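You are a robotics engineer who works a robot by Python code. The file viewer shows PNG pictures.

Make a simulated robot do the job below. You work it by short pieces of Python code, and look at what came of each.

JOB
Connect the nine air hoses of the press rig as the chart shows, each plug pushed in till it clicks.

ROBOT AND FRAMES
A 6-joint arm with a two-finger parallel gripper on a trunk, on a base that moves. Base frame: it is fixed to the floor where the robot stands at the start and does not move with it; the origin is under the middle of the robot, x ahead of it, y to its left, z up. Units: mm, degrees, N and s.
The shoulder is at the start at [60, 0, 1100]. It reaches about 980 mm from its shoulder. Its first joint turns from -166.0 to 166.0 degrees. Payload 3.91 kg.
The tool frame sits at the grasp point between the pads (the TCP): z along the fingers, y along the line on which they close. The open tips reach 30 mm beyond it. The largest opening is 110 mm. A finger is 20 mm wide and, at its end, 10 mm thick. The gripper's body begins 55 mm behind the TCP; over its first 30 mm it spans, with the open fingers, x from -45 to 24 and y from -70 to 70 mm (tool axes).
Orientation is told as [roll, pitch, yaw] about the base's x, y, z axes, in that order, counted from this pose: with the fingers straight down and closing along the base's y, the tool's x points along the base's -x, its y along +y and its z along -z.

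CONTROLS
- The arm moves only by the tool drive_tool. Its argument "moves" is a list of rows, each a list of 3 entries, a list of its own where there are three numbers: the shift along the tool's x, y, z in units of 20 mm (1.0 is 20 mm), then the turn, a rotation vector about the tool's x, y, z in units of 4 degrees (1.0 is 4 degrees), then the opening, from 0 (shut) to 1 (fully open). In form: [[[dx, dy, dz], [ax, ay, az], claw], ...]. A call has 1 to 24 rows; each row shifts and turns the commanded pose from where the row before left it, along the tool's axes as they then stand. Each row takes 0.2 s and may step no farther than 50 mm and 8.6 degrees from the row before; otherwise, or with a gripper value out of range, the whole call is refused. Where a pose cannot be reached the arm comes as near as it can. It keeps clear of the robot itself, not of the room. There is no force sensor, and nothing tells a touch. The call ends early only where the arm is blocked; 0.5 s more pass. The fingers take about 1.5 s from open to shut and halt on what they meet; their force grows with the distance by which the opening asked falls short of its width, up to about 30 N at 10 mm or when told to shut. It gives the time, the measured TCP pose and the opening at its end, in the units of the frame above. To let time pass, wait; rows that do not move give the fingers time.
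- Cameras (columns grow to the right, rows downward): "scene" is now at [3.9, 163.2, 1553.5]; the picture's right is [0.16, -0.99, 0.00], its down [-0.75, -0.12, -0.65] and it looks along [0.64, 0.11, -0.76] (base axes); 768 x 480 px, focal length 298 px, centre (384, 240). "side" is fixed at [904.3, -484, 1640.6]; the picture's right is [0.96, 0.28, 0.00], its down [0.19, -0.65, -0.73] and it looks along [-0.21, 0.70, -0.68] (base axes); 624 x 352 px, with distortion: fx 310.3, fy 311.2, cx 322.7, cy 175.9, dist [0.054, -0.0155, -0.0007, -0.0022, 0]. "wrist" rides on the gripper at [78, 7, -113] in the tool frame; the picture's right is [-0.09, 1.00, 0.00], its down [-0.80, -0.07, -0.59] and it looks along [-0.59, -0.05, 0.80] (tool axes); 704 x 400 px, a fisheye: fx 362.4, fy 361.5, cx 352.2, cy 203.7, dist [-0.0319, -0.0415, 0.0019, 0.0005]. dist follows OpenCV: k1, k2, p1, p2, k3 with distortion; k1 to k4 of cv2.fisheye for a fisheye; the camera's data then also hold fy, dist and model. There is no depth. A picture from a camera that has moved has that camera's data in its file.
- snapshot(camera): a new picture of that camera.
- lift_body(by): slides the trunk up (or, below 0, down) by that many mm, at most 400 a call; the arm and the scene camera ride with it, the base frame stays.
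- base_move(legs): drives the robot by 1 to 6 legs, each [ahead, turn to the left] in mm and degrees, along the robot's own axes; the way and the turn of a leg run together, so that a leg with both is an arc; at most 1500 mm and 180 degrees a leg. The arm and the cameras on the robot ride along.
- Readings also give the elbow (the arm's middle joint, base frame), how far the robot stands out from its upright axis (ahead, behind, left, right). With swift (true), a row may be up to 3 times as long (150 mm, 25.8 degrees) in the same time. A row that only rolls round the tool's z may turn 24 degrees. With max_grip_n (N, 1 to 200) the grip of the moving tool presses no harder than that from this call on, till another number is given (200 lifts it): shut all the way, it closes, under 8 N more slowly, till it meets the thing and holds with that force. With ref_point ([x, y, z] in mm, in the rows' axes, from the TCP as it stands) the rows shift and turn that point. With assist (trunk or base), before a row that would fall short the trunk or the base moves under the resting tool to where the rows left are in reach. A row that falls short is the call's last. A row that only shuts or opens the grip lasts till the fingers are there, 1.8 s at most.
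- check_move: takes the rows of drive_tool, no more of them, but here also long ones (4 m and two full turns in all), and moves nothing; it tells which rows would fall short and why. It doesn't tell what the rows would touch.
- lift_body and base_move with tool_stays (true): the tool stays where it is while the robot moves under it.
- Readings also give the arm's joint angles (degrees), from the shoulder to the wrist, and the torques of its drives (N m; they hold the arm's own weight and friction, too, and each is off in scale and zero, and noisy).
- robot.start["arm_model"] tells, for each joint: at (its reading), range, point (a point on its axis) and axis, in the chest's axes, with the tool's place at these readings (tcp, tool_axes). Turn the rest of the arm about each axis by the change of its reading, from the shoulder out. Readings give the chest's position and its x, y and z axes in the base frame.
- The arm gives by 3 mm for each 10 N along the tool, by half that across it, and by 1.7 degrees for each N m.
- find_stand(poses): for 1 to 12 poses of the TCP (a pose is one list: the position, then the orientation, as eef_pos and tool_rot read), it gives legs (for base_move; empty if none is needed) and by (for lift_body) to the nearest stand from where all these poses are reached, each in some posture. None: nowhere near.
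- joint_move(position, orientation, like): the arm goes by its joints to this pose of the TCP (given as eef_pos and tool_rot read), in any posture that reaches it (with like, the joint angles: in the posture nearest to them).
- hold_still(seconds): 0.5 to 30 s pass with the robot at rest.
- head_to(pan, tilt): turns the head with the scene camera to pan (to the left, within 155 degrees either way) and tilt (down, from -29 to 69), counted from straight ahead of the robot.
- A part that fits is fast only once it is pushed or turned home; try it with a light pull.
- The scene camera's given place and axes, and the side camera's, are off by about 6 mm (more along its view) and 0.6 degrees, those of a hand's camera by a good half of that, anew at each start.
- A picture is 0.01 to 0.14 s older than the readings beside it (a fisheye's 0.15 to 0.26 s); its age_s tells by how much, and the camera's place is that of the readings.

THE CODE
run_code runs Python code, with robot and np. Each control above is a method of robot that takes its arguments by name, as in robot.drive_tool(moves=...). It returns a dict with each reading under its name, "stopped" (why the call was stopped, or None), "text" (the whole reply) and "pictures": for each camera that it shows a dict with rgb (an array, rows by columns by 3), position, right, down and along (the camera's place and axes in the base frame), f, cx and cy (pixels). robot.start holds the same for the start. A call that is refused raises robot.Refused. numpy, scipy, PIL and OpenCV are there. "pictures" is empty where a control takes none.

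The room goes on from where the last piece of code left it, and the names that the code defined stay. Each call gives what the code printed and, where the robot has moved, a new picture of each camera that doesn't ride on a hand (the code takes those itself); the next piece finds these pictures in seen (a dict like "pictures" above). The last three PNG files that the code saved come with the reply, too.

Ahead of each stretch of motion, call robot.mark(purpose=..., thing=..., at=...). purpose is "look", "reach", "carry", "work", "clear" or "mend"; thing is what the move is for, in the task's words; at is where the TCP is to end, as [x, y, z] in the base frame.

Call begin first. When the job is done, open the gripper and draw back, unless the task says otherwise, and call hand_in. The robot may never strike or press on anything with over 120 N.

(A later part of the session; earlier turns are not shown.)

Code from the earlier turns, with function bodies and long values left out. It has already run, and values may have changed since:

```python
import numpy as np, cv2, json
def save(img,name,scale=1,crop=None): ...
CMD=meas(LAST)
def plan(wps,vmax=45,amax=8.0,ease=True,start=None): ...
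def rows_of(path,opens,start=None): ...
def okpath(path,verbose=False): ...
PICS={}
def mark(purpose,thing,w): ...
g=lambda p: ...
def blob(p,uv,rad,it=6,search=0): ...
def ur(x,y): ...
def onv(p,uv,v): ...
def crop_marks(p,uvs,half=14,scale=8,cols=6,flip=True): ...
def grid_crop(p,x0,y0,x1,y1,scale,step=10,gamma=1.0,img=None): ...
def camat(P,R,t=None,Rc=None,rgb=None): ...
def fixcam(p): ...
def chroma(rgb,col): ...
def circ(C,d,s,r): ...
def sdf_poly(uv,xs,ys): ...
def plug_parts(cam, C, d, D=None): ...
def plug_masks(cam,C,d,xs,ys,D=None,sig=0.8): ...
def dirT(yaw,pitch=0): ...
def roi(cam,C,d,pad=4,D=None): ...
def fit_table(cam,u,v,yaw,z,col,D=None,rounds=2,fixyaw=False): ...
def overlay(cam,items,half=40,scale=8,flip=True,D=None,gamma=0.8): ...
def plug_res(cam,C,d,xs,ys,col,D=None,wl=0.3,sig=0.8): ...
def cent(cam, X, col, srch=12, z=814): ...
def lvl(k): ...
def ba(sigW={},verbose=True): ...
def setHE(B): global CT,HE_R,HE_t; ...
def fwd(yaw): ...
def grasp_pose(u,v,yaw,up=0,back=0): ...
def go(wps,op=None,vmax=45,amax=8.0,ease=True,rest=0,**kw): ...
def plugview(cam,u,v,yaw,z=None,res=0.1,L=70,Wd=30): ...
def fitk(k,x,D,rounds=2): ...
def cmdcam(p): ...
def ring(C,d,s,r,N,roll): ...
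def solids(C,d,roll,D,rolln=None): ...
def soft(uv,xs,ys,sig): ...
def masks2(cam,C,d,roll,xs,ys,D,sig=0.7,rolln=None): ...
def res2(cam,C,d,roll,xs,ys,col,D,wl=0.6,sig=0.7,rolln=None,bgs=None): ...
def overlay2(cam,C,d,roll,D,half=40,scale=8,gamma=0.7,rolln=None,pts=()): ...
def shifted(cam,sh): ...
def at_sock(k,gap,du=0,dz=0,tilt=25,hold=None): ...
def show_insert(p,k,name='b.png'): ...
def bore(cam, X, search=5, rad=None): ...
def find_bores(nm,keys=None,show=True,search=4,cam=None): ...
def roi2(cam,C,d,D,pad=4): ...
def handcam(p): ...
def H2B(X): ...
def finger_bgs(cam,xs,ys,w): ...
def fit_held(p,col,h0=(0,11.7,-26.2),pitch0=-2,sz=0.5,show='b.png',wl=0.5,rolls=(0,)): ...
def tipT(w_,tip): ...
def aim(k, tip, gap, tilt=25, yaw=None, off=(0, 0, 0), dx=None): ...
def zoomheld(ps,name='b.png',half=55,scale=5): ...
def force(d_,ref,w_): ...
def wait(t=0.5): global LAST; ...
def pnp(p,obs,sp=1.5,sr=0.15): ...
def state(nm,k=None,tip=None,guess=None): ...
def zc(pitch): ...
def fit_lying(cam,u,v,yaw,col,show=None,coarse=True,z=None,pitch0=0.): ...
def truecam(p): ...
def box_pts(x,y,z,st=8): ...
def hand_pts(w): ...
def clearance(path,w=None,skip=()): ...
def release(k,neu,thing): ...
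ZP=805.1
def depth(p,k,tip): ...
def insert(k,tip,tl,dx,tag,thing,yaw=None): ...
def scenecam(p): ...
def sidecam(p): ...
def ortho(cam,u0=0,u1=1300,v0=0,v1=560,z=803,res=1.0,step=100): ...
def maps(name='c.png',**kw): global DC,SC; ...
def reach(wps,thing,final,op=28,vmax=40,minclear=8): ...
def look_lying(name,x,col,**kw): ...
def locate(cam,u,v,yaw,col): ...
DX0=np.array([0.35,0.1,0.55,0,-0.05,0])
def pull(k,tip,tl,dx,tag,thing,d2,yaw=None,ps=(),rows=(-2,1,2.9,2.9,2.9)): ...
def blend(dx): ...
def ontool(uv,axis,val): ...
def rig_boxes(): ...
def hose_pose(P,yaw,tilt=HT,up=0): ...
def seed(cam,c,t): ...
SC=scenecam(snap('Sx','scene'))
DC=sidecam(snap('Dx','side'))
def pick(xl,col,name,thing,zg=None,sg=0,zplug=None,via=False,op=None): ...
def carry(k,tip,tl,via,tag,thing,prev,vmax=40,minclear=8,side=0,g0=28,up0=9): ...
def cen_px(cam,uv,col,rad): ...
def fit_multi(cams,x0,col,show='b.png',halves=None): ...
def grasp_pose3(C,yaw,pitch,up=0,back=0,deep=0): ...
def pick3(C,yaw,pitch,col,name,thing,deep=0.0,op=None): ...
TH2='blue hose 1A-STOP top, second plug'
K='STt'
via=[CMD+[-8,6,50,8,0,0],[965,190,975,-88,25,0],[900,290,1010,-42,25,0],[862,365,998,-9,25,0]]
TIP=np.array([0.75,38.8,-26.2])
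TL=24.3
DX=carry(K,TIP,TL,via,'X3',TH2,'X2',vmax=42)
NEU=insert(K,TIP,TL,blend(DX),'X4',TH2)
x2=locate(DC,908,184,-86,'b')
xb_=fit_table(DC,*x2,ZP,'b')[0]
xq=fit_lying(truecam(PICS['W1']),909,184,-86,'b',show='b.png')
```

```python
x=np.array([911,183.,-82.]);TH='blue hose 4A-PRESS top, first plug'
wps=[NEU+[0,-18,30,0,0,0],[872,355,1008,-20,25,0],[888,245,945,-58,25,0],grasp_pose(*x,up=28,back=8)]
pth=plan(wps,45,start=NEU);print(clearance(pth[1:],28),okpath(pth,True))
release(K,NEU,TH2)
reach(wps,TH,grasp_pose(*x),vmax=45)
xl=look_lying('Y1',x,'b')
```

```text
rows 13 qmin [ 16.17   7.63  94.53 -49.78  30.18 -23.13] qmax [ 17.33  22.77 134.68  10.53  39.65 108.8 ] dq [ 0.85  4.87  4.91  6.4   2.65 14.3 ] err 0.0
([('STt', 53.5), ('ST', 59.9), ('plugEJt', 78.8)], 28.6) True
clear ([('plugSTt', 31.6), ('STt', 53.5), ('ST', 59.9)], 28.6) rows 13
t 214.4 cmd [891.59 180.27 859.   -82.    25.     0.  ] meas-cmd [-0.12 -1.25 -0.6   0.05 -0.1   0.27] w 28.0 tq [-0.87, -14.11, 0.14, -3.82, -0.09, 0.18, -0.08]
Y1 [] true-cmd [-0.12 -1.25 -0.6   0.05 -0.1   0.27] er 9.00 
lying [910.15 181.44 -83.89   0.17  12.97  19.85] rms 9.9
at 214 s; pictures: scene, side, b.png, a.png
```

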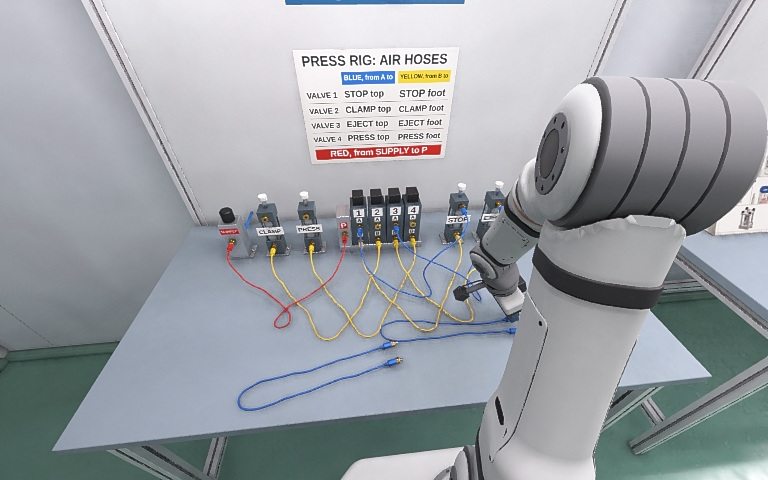

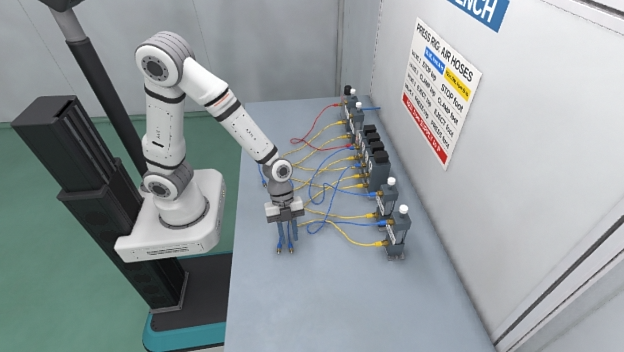

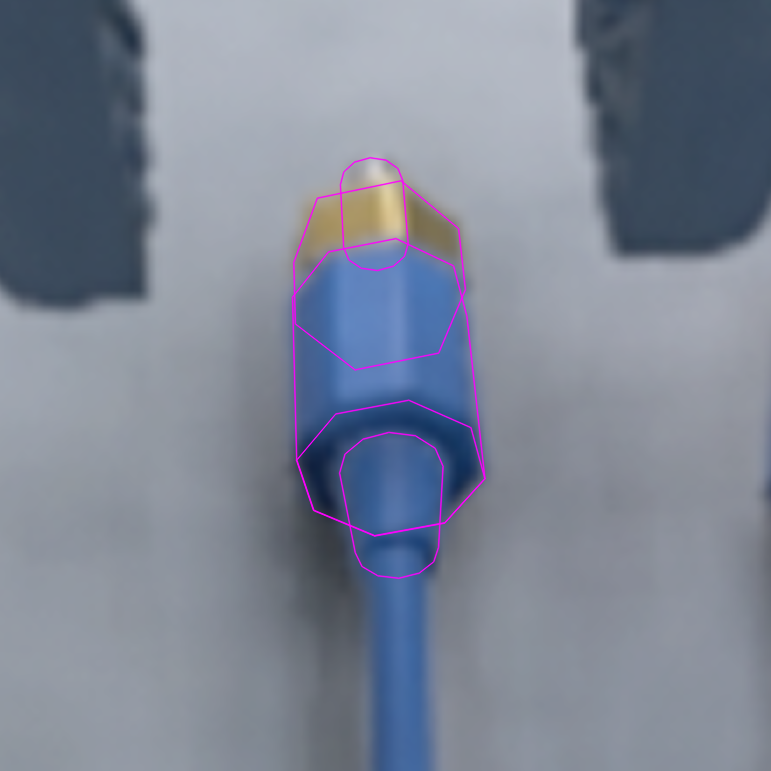

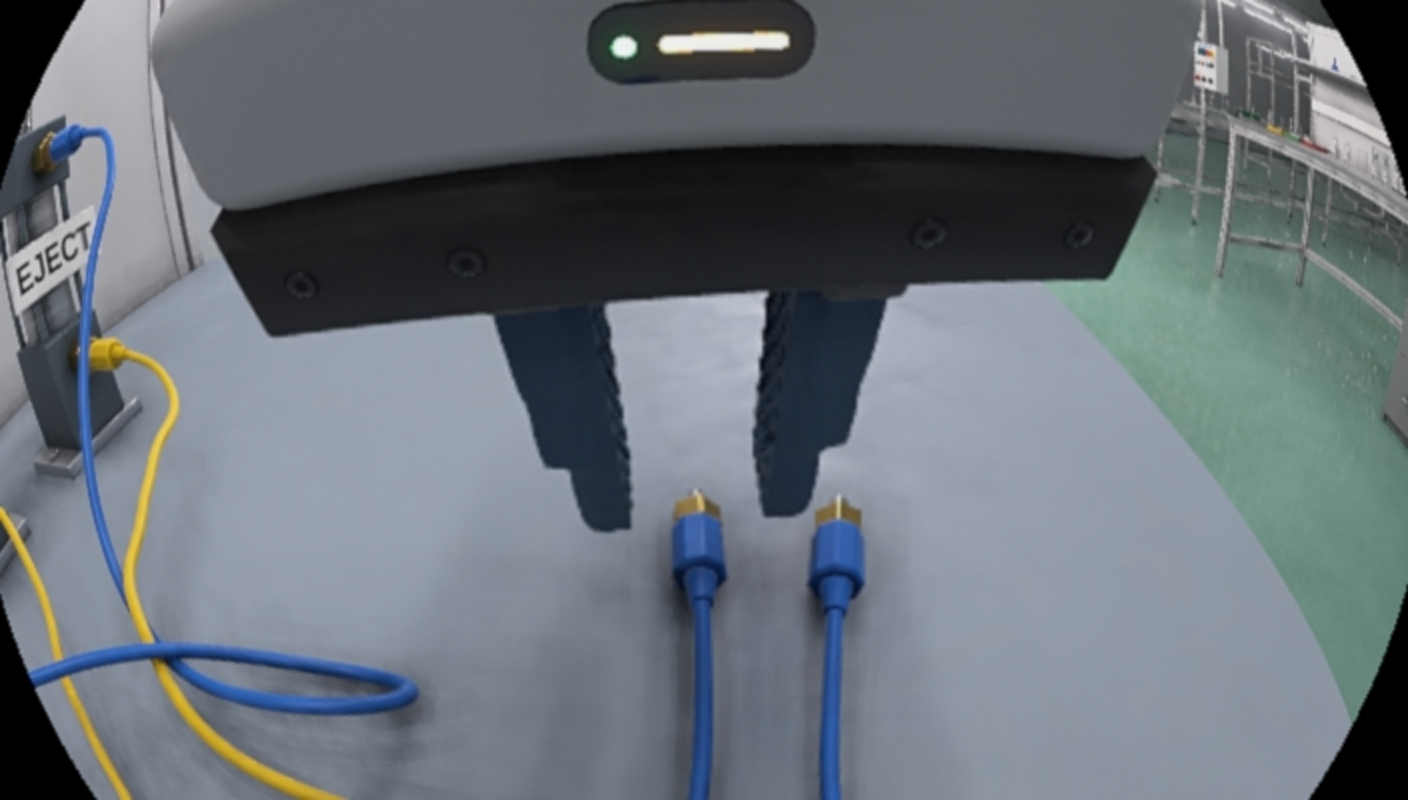

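```python
xh,TIP=pick(xl,'b','Y2',TH,op=24);TL=25-xh[4];print(TIP,TL);K='PRt'
wps=[CMD+[-6,-6,50,5,0,0],[835,145,990,-62,25,0],[700,150,1070,-40,25,0],[560,230,1070,-20,25,0],[480,300,1040,-8,25,0]]
pth=plan(wps,45);print(clearance(pth),okpath(pth,True))
```

```text
clear ([('plugSTt', 197.1), ('plugSTf', 199.7), ('plugEJf', 208.9)], 0.6)
t 216.3 cmd [898.26 180.11 831.   -83.89  25.     0.  ] meas-cmd [ 0.07 -0.45 -0.7   0.16 -0.1   0.09] w 11.9 tq [-0.89, -15.49, 0.03, -3.21, -0.16, 0.02, 0.04]
Y2 [] true-cmd [ 0.07 -0.45 -0.7   0.16 -0.1   0.09] er 9.00 
held: C [  0.24  11.41 -25.81] yaw,pitch [-0.19 -0.02] roll [18.37 17.  ] tip [  0.32  36.91 -25.82] rms 9.1
range shifts 0.0 0.4 tip [  0.75  37.06 -26.13]
[  0.75  37.06 -26.13] 25.02125600437931
rows 16 qmin [-30.98 -18.98 105.37 -51.81  29.07  51.21] qmax [ 17.62  14.98 136.71 -21.31  55.98 110.39] dq [ 7.27  7.39  4.53  7.57  4.74 12.95] err 0.0
([('valves', 153.9), ('PR', 157.1), ('PRt', 159.2)], 19.8) True
at 216 s; pictures: scene, side, b.png
```

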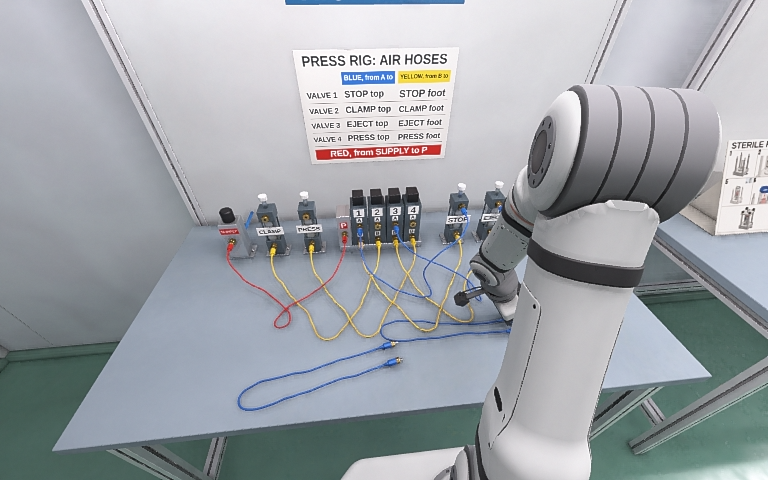

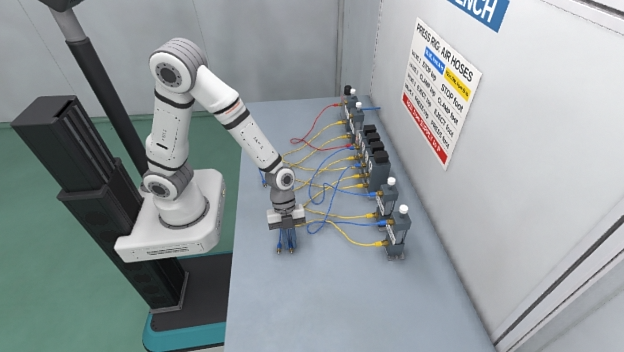

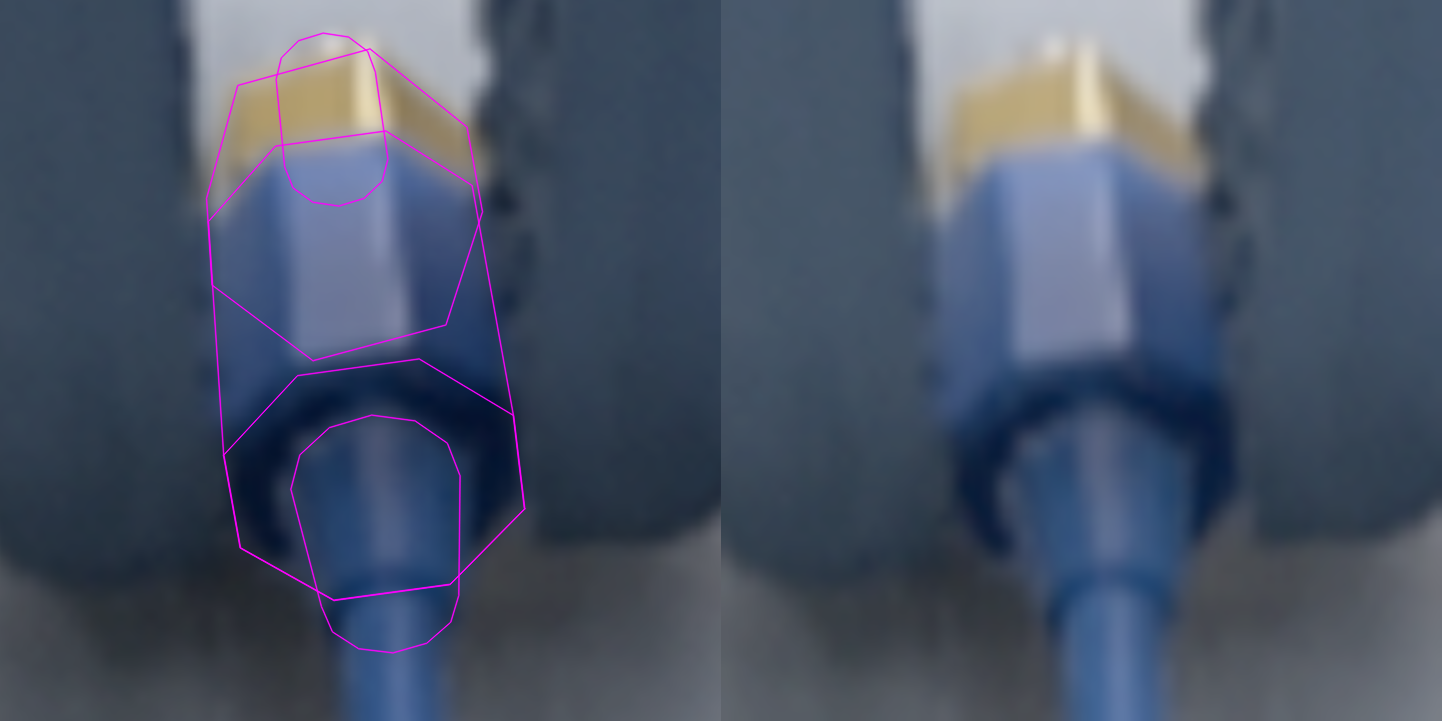

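```python
wps=[CMD+[-6,-6,50,5,0,0],[835,150,980,-62,25,0],[700,170,1045,-40,25,0],[565,240,1050,-20,25,0],[480,305,1030,-8,25,0]]
pth=plan(wps,45);print(clearance(pth),okpath(pth,True))
cm=robot.check_move(moves=rows_of(pth,[0]*len(pth)));print(cm['text'][:300])
assert 'short' not in cm['text'] or 'no' in cm['text'].lower()
mark('carry',TH,aim(K,TIP,0,TL))
go(wps,vmax=45)
maps()
save(cv2.resize(DC['rgb'][90:290,230:430],None,fx=5,fy=5,interpolation=cv2.INTER_CUBIC),'b.png')
```

```text
rows 15 qmin [-30.66 -15.22 105.62 -51.7   29.11  51.5 ] qmax [ 17.64  14.91 136.75 -21.65  51.21 110.25] dq [ 6.98  7.51  4.69  7.7   4.07 13.29] err 0.0
([('valves', 148.8), ('PRt', 151.3), ('PR', 152.3)], 20.3) True
every row is in reach
t 219.8 cmd [ 480.  305. 1030.   -8.   25.    0.] meas-cmd [ 0.34  1.28  3.    0.19  0.   -0.09] w 11.5 tq [-1.08, -16.1, -0.01, -5.86, -0.23, -0.32, 0.05]
at 220 s; pictures: scene, side, c.png, b.png
```

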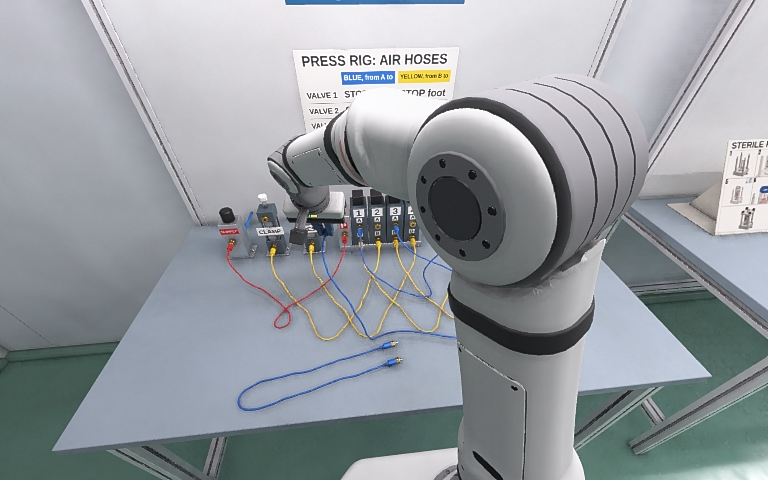

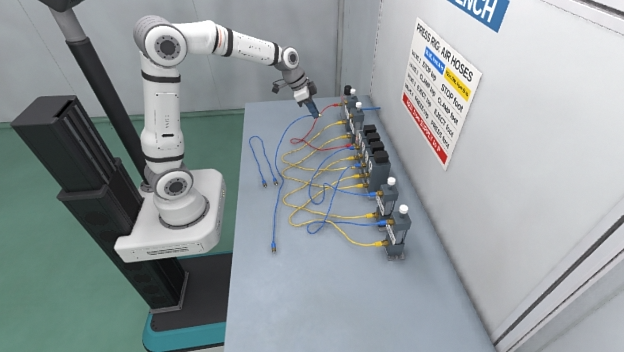

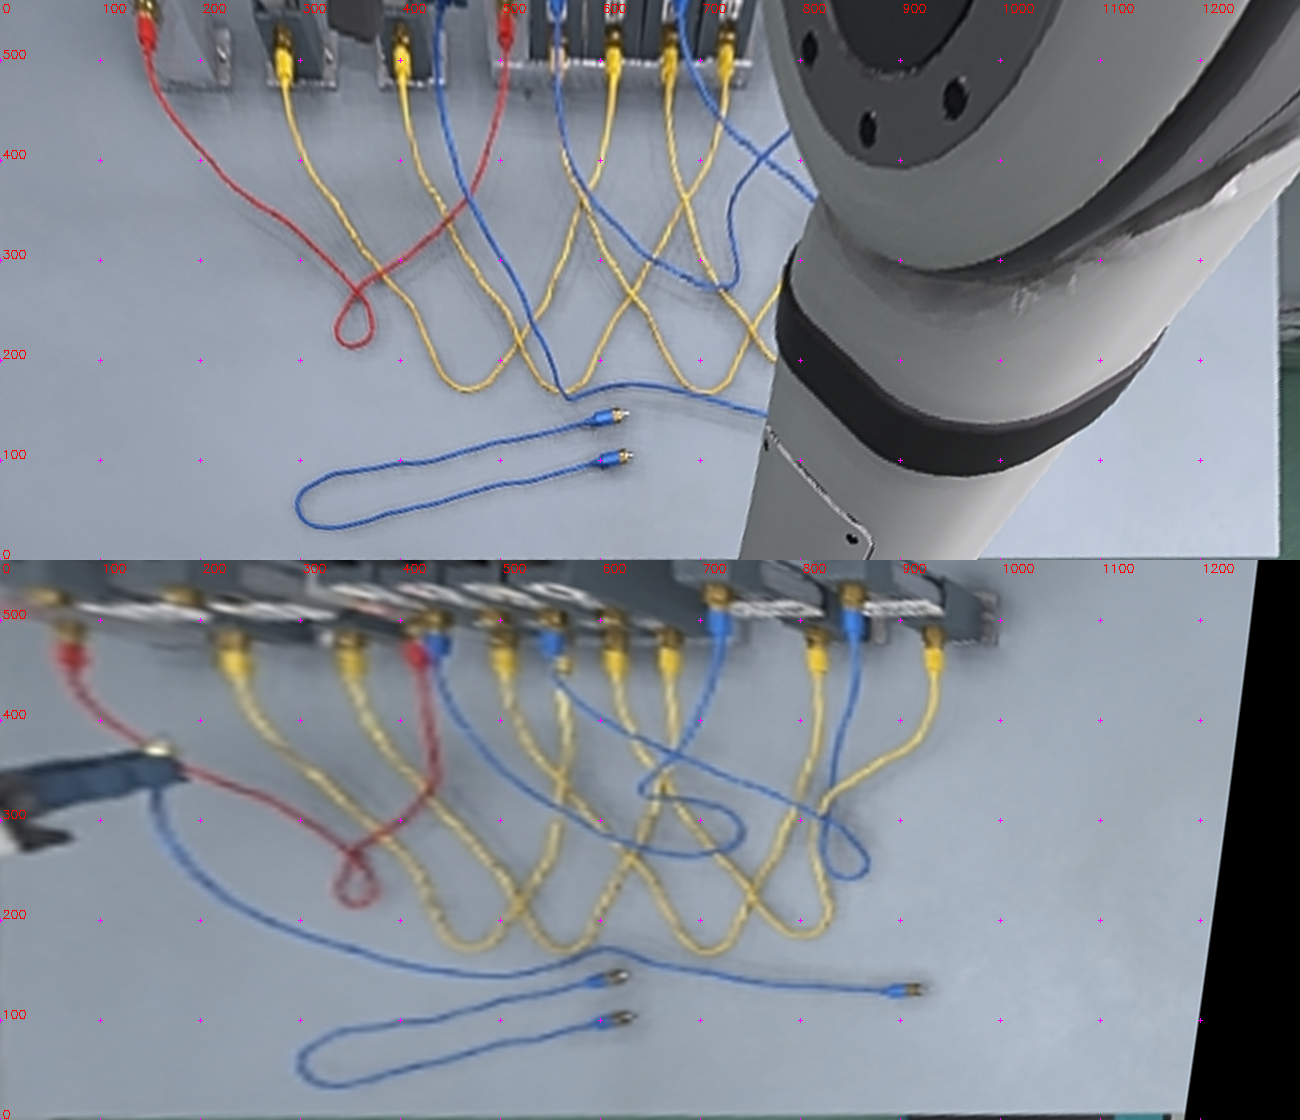

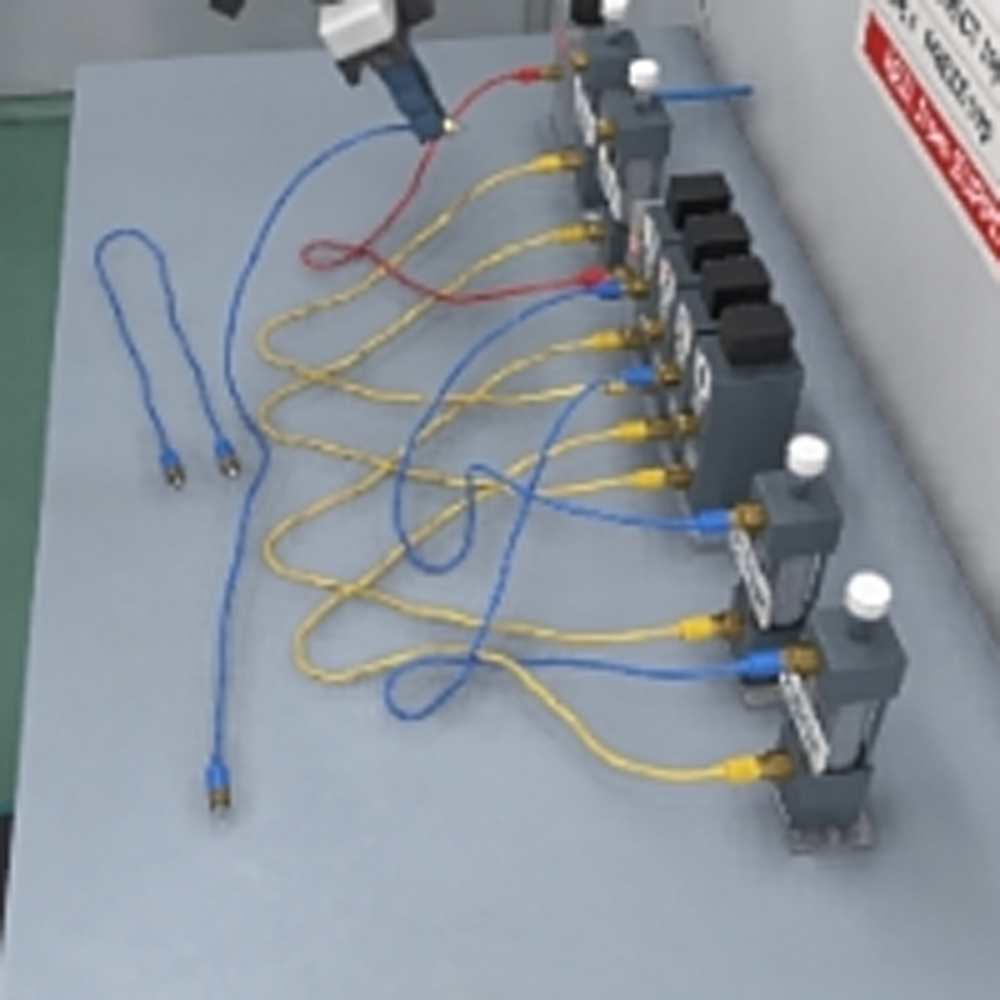

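```python
DX=carry(K,TIP,TL,[[432,362,1003,-2,25,0]],'Y3',TH,'Y2',vmax=36)
maps('b.png')
```

```text
clear ([('PRt', 22.4), ('PR', 36.6), ('PRlab', 52.6)], 142.3) seated ([('PRt', 5.9), ('PR', 20.2), ('PRlab', 43.7)], 142.8) rows 6
t 221.7 cmd [411.5  416.49 972.66   0.3   25.07   0.  ] meas-cmd [ 0.85  0.53  2.84  0.19  0.03 -0.09] w 11.5 tq [-0.87, -24.83, -0.19, -6.05, -0.18, -0.41, 0.06]
Y3 ['CLt', '2A', '4A'] true-cmd [ 1.62  0.18  2.84  0.05 -0.01 -0.08] er 0.06 socket-tip [-1.31  6.89 -2.32]
bore seen-expected [0.63 1.98]
at 222 s; pictures: scene, side, a.png, c.png, b.png
```

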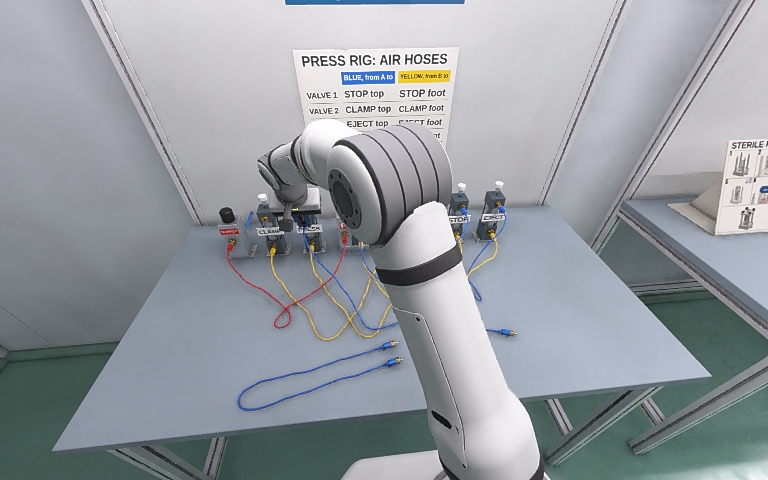

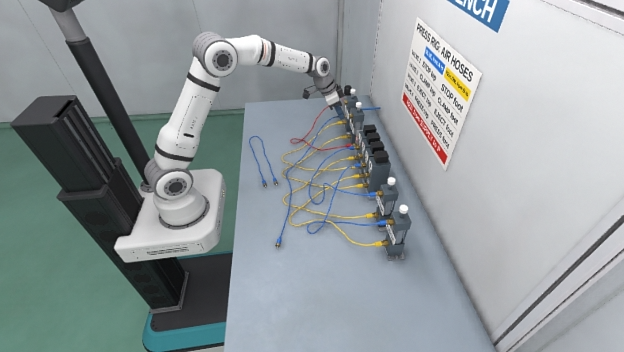

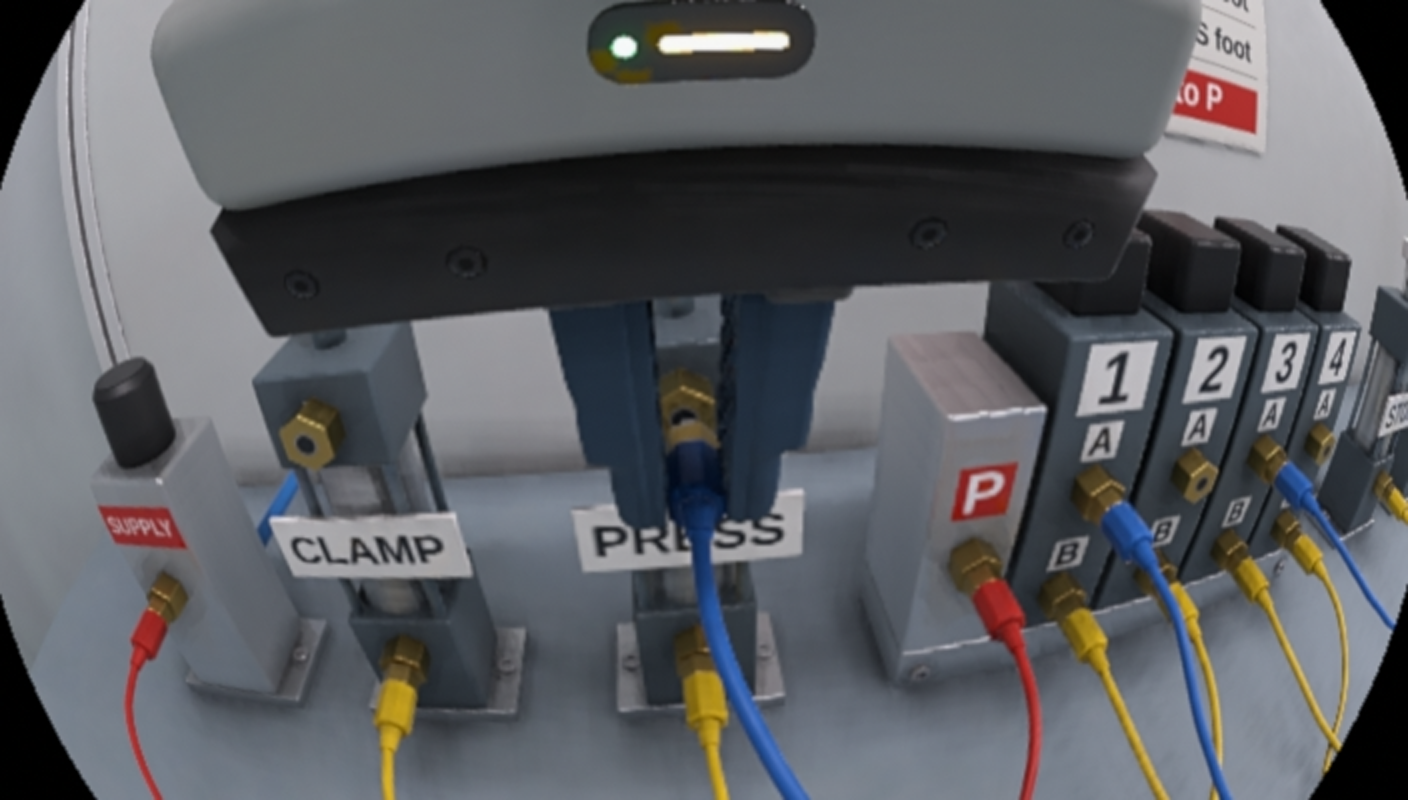

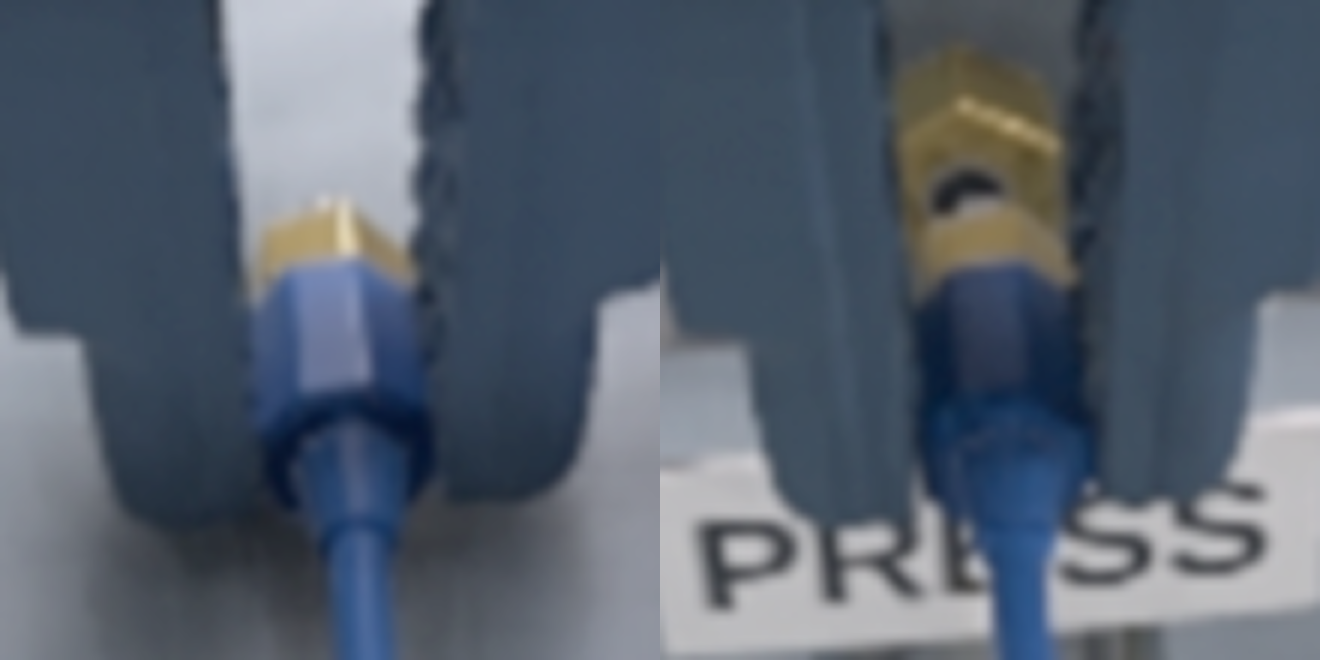

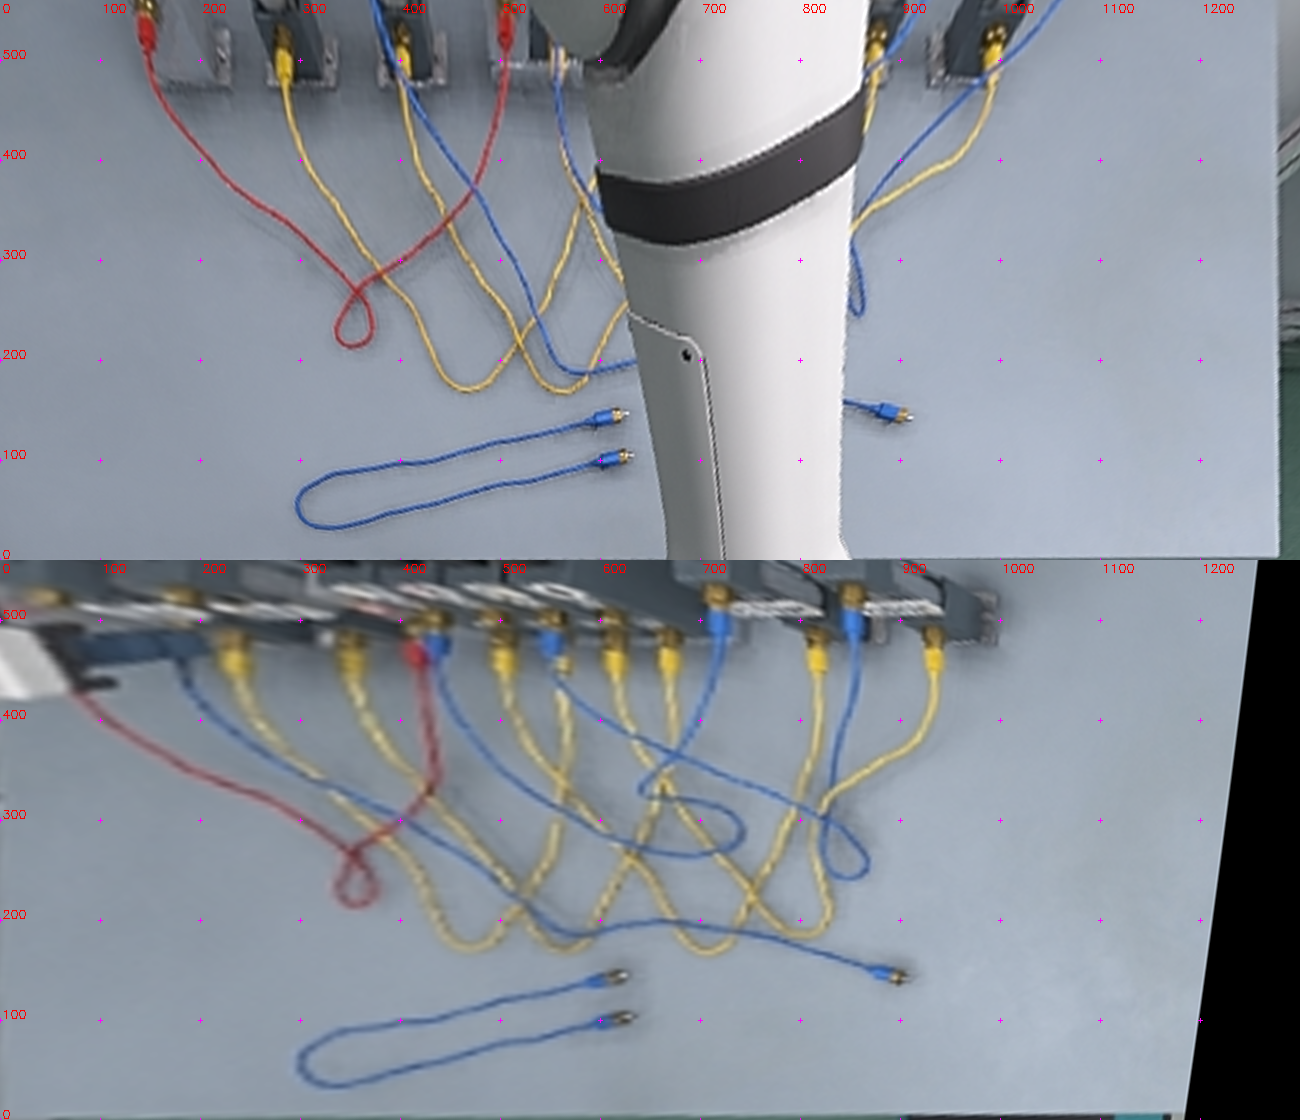

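```python
NEU=insert(K,TIP,TL,0.35*DX+0.65*DX0,'Y4',TH);print(NEU)
```

```text
Y4a ['CLt', '2A', '4A'] true-cmd [ 0.95 -5.08  2.47  0.15 -0.68 -0.13] er 0.01 socket-tip [-0.07 -2.5  -0.71]
t 223.8 cmd [410.93 440.86 971.86   0.28  25.06   0.03] meas-cmd [ 0.77 -7.76  2.84  0.16 -1.26 -0.21] w 12.0 tq [5.88, -26.4, 0.12, -11.61, -1.59, -3.54, 0.02]
Y4b ['CLt', '2A', '4A'] true-cmd [ 1.14 -8.35  2.77  0.17 -1.27 -0.27] er 0.02 socket-tip [-0.27 -8.35 -0.63]
t 224.9 cmd [411.71 428.94 973.29   0.3   25.07   0.  ] meas-cmd [ 0.69  3.52  0.81  0.03 -0.07  0.  ] w 12.0 tq [-0.58, -27.16, 0.21, -6.31, -0.19, 0.26, 0.09]
Y4c ['CLt', '2A', '4A'] true-cmd [ 0.31  3.17  0.59  0.12 -0.09 -0.03] er 0.07 socket-tip [-0.14 -8.51 -0.64]
depth home 8.35, under pull 8.51
[411.69 431.84 973.29   0.3   25.07   0.  ]
at 225 s; pictures: scene, side, b.png
```

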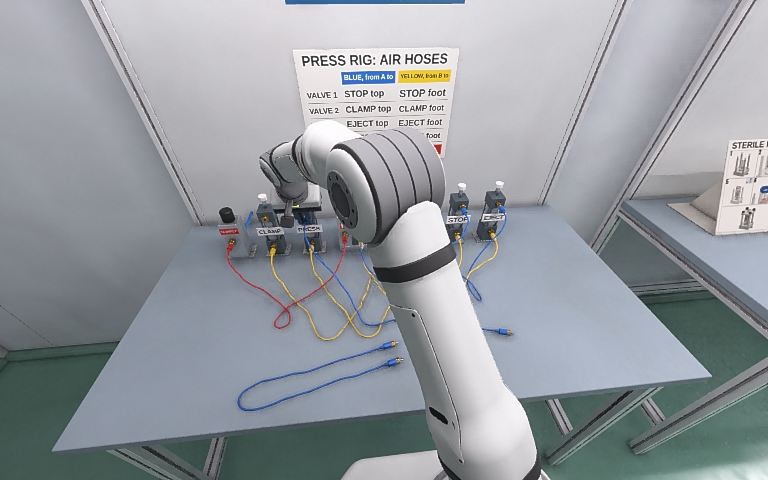

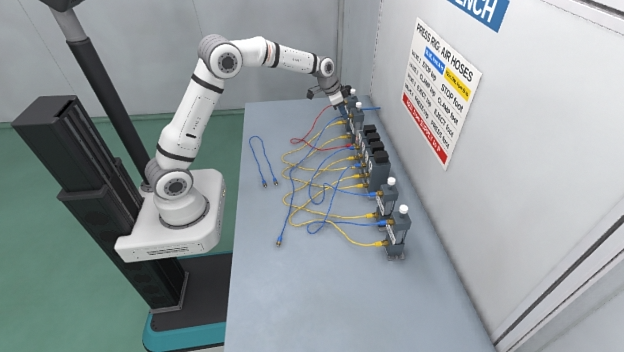

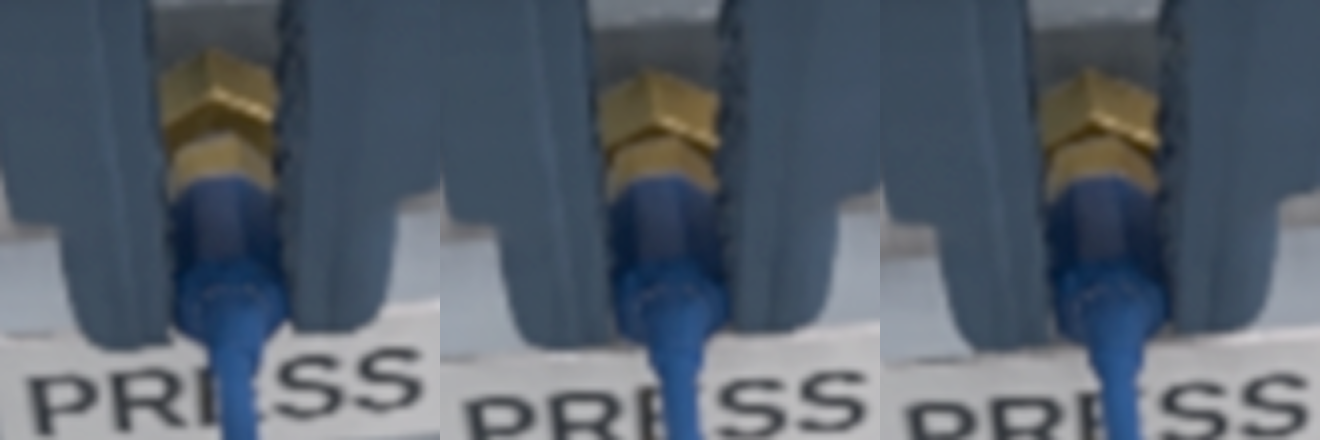

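```python
maps(u0=700,u1=1100,v0=40,v1=300,res=0.5)
x=locate(SC,880,150,-103,'b');x2=locate(DC,880,149,-103,'b')
xa=fit_table(SC,*x,ZP,'b')[0];xb_=fit_table(DC,*x2,ZP,'b')[0];print(xa,xb_)
x=0.5*(xa+xb_);TH2='blue hose 4A-PRESS top, second plug'
wps=[NEU+[0,-18,30,0,0,0],[490,365,1020,-16,25,0],[670,270,1005,-52,25,0],[815,185,930,-86,25,0],grasp_pose(*x,up=28,back=8)]
pth=plan(wps,45,start=NEU);print(clearance(pth[1:],28),okpath(pth,True))
assert np.abs(xa-xb_)[:2].max()<6 and abs(xa[2]-xb_[2])<12
release(K,NEU,TH)
reach(wps,TH2,grasp_pose(*x),vmax=45)
xl=look_lying('Z1',x,'b')
```

```text
located [ 877.83  149.52 -103.  ]
located [ 875.15  150.91 -103.  ]
[ 879.54  150.47 -105.23] [ 879.68  149.43 -105.48]
rows 16 qmin [-29.84   2.22  83.22 -40.11  40.86  38.86] qmax [ 12.02  29.85 134.22 -16.81  51.38 126.27] dq [4.67 5.3  5.51 2.81 2.22 8.04] err 0.0
([('PRt', 54.5), ('PR', 57.0), ('valves', 69.0)], 28.6) True
clear ([('plugPRt', 36.7), ('PRt', 54.5), ('PR', 57.0)], 28.6) rows 16
t 229.5 cmd [ 860.71  155.14  859.   -105.36   25.      0.  ] meas-cmd [ 0.   -0.53  1.   -0.06 -0.2  -0.09] w 28.1 tq [-1.17, -14.72, -0.02, -3.29, -0.15, 0.26, 0.03]
Z1 [] true-cmd [ 0.   -0.53  1.   -0.06 -0.2  -0.09] er 9.00 
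lying [ 878.62  145.5  -106.51    0.93   17.13   15.81] rms 10.9
at 230 s; pictures: scene, side, c.png, b.png, a.png
```

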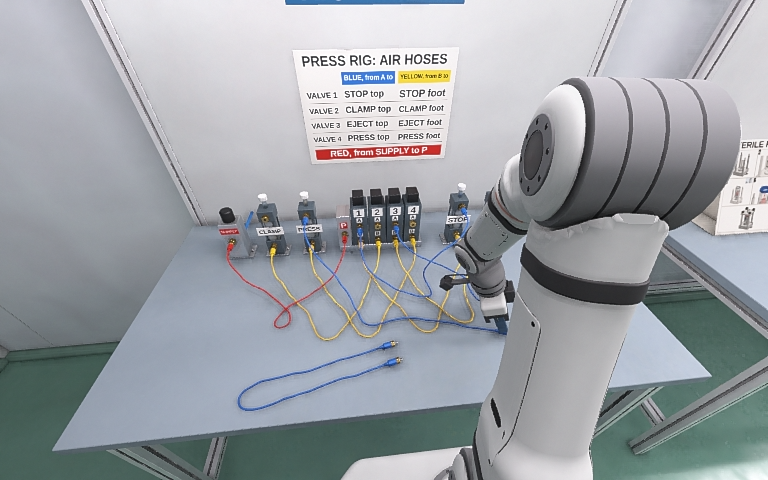

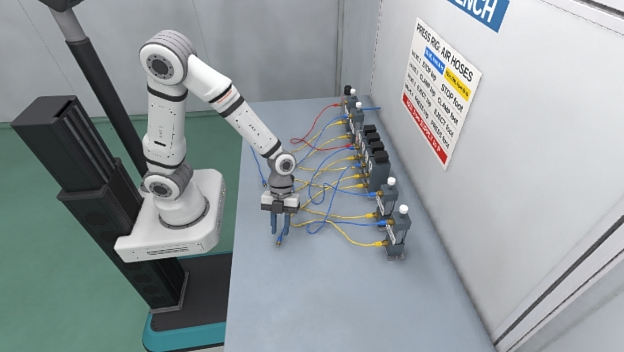

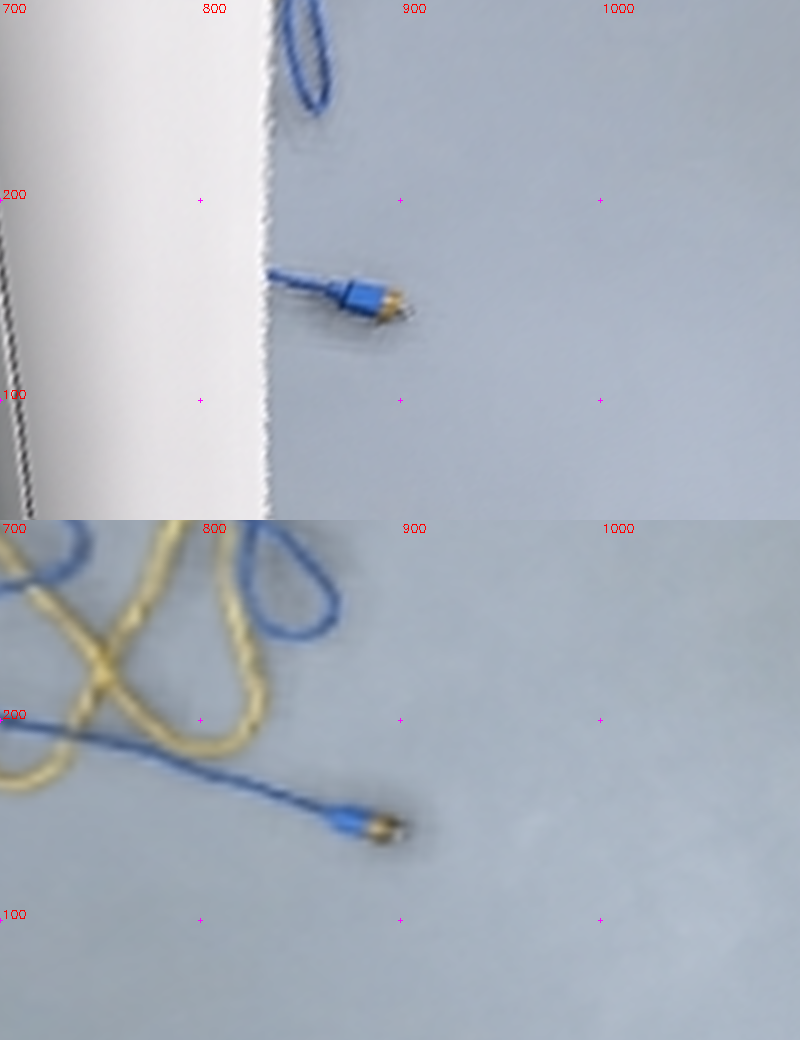

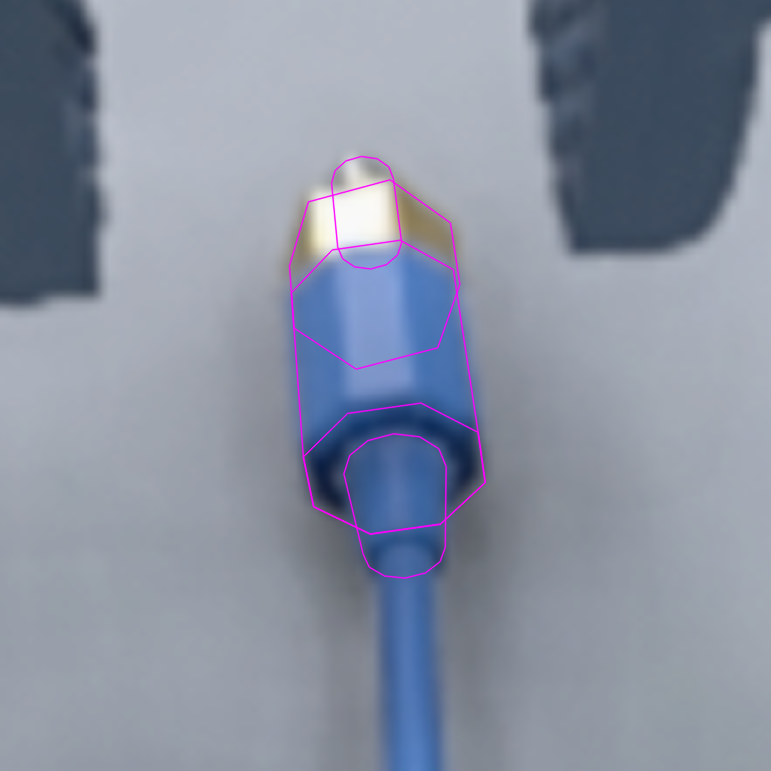

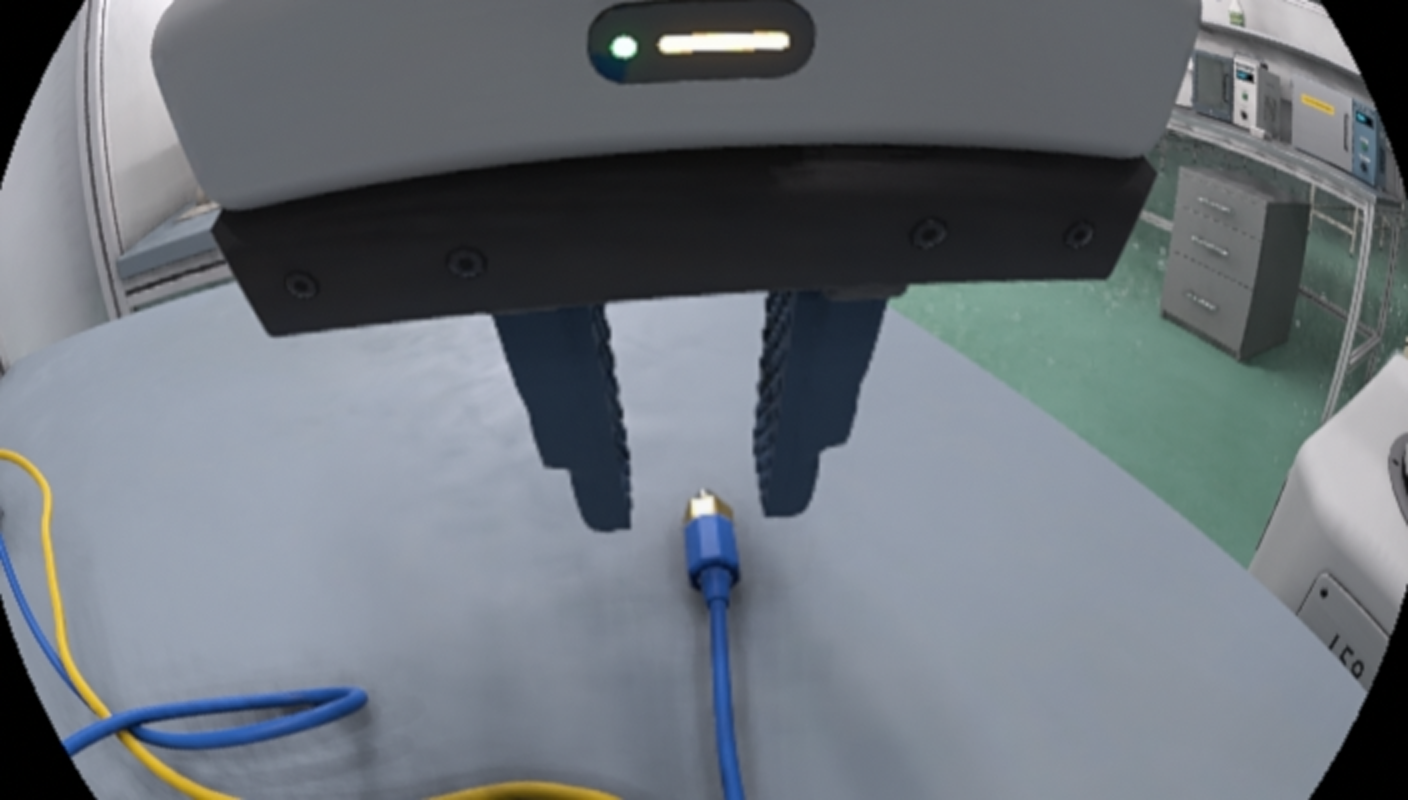

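```python
xh,TIP=pick(xl,'b','Z2',TH2);TL=25-xh[4];print(TIP,TL);K='4A'
via=[CMD+[-8,5,50,7,0,0],[810,205,975,-68,25,0],[750,290,1000,-30,25,0],[718,360,972,-6,25,0]]
pth=plan(via+[aim(K,TIP,28,TL,off=(0,0,9)),aim(K,TIP,7,TL)],42);print(clearance(pth),okpath(pth,True))
```

```text
clear ([('plugSTt', 207.3), ('plug3A', 207.9), ('plug4B', 209.8)], 0.6)
t 231.5 cmd [ 867.15  148.69  831.   -106.51   25.      0.  ] meas-cmd [ 0.48  2.03  2.1   0.21 -0.2  -0.27] w 11.8 tq [-0.68, -14.77, 0.03, -3.28, -0.14, 0.28, -0.04]
Z2 [] true-cmd [ 0.48  2.03  2.1   0.21 -0.2  -0.27] er 9.00 
held: C [  0.24  14.39 -27.12] yaw,pitch [-0.76  1.09] roll [19.97 17.9 ] tip [  0.59  39.88 -26.64] rms 9.6
range shifts 0.0 -2.6 tip [  0.75  38.98 -26.2 ]
[  0.75  38.98 -26.2 ] 23.912953880500464
rows 17 qmin [  0.42  -0.73 104.84 -42.55  27.62  -2.31] qmax [ 12.71  23.4  135.68   1.19  45.61 127.56] dq [ 1.93  5.85  3.19  6.13  3.23 12.42] err 0.0
([('4A', 24.1), ('plug3A', 32.7), ('valves', 37.9)], 18.6) True
at 232 s; pictures: scene, side, b.png
```

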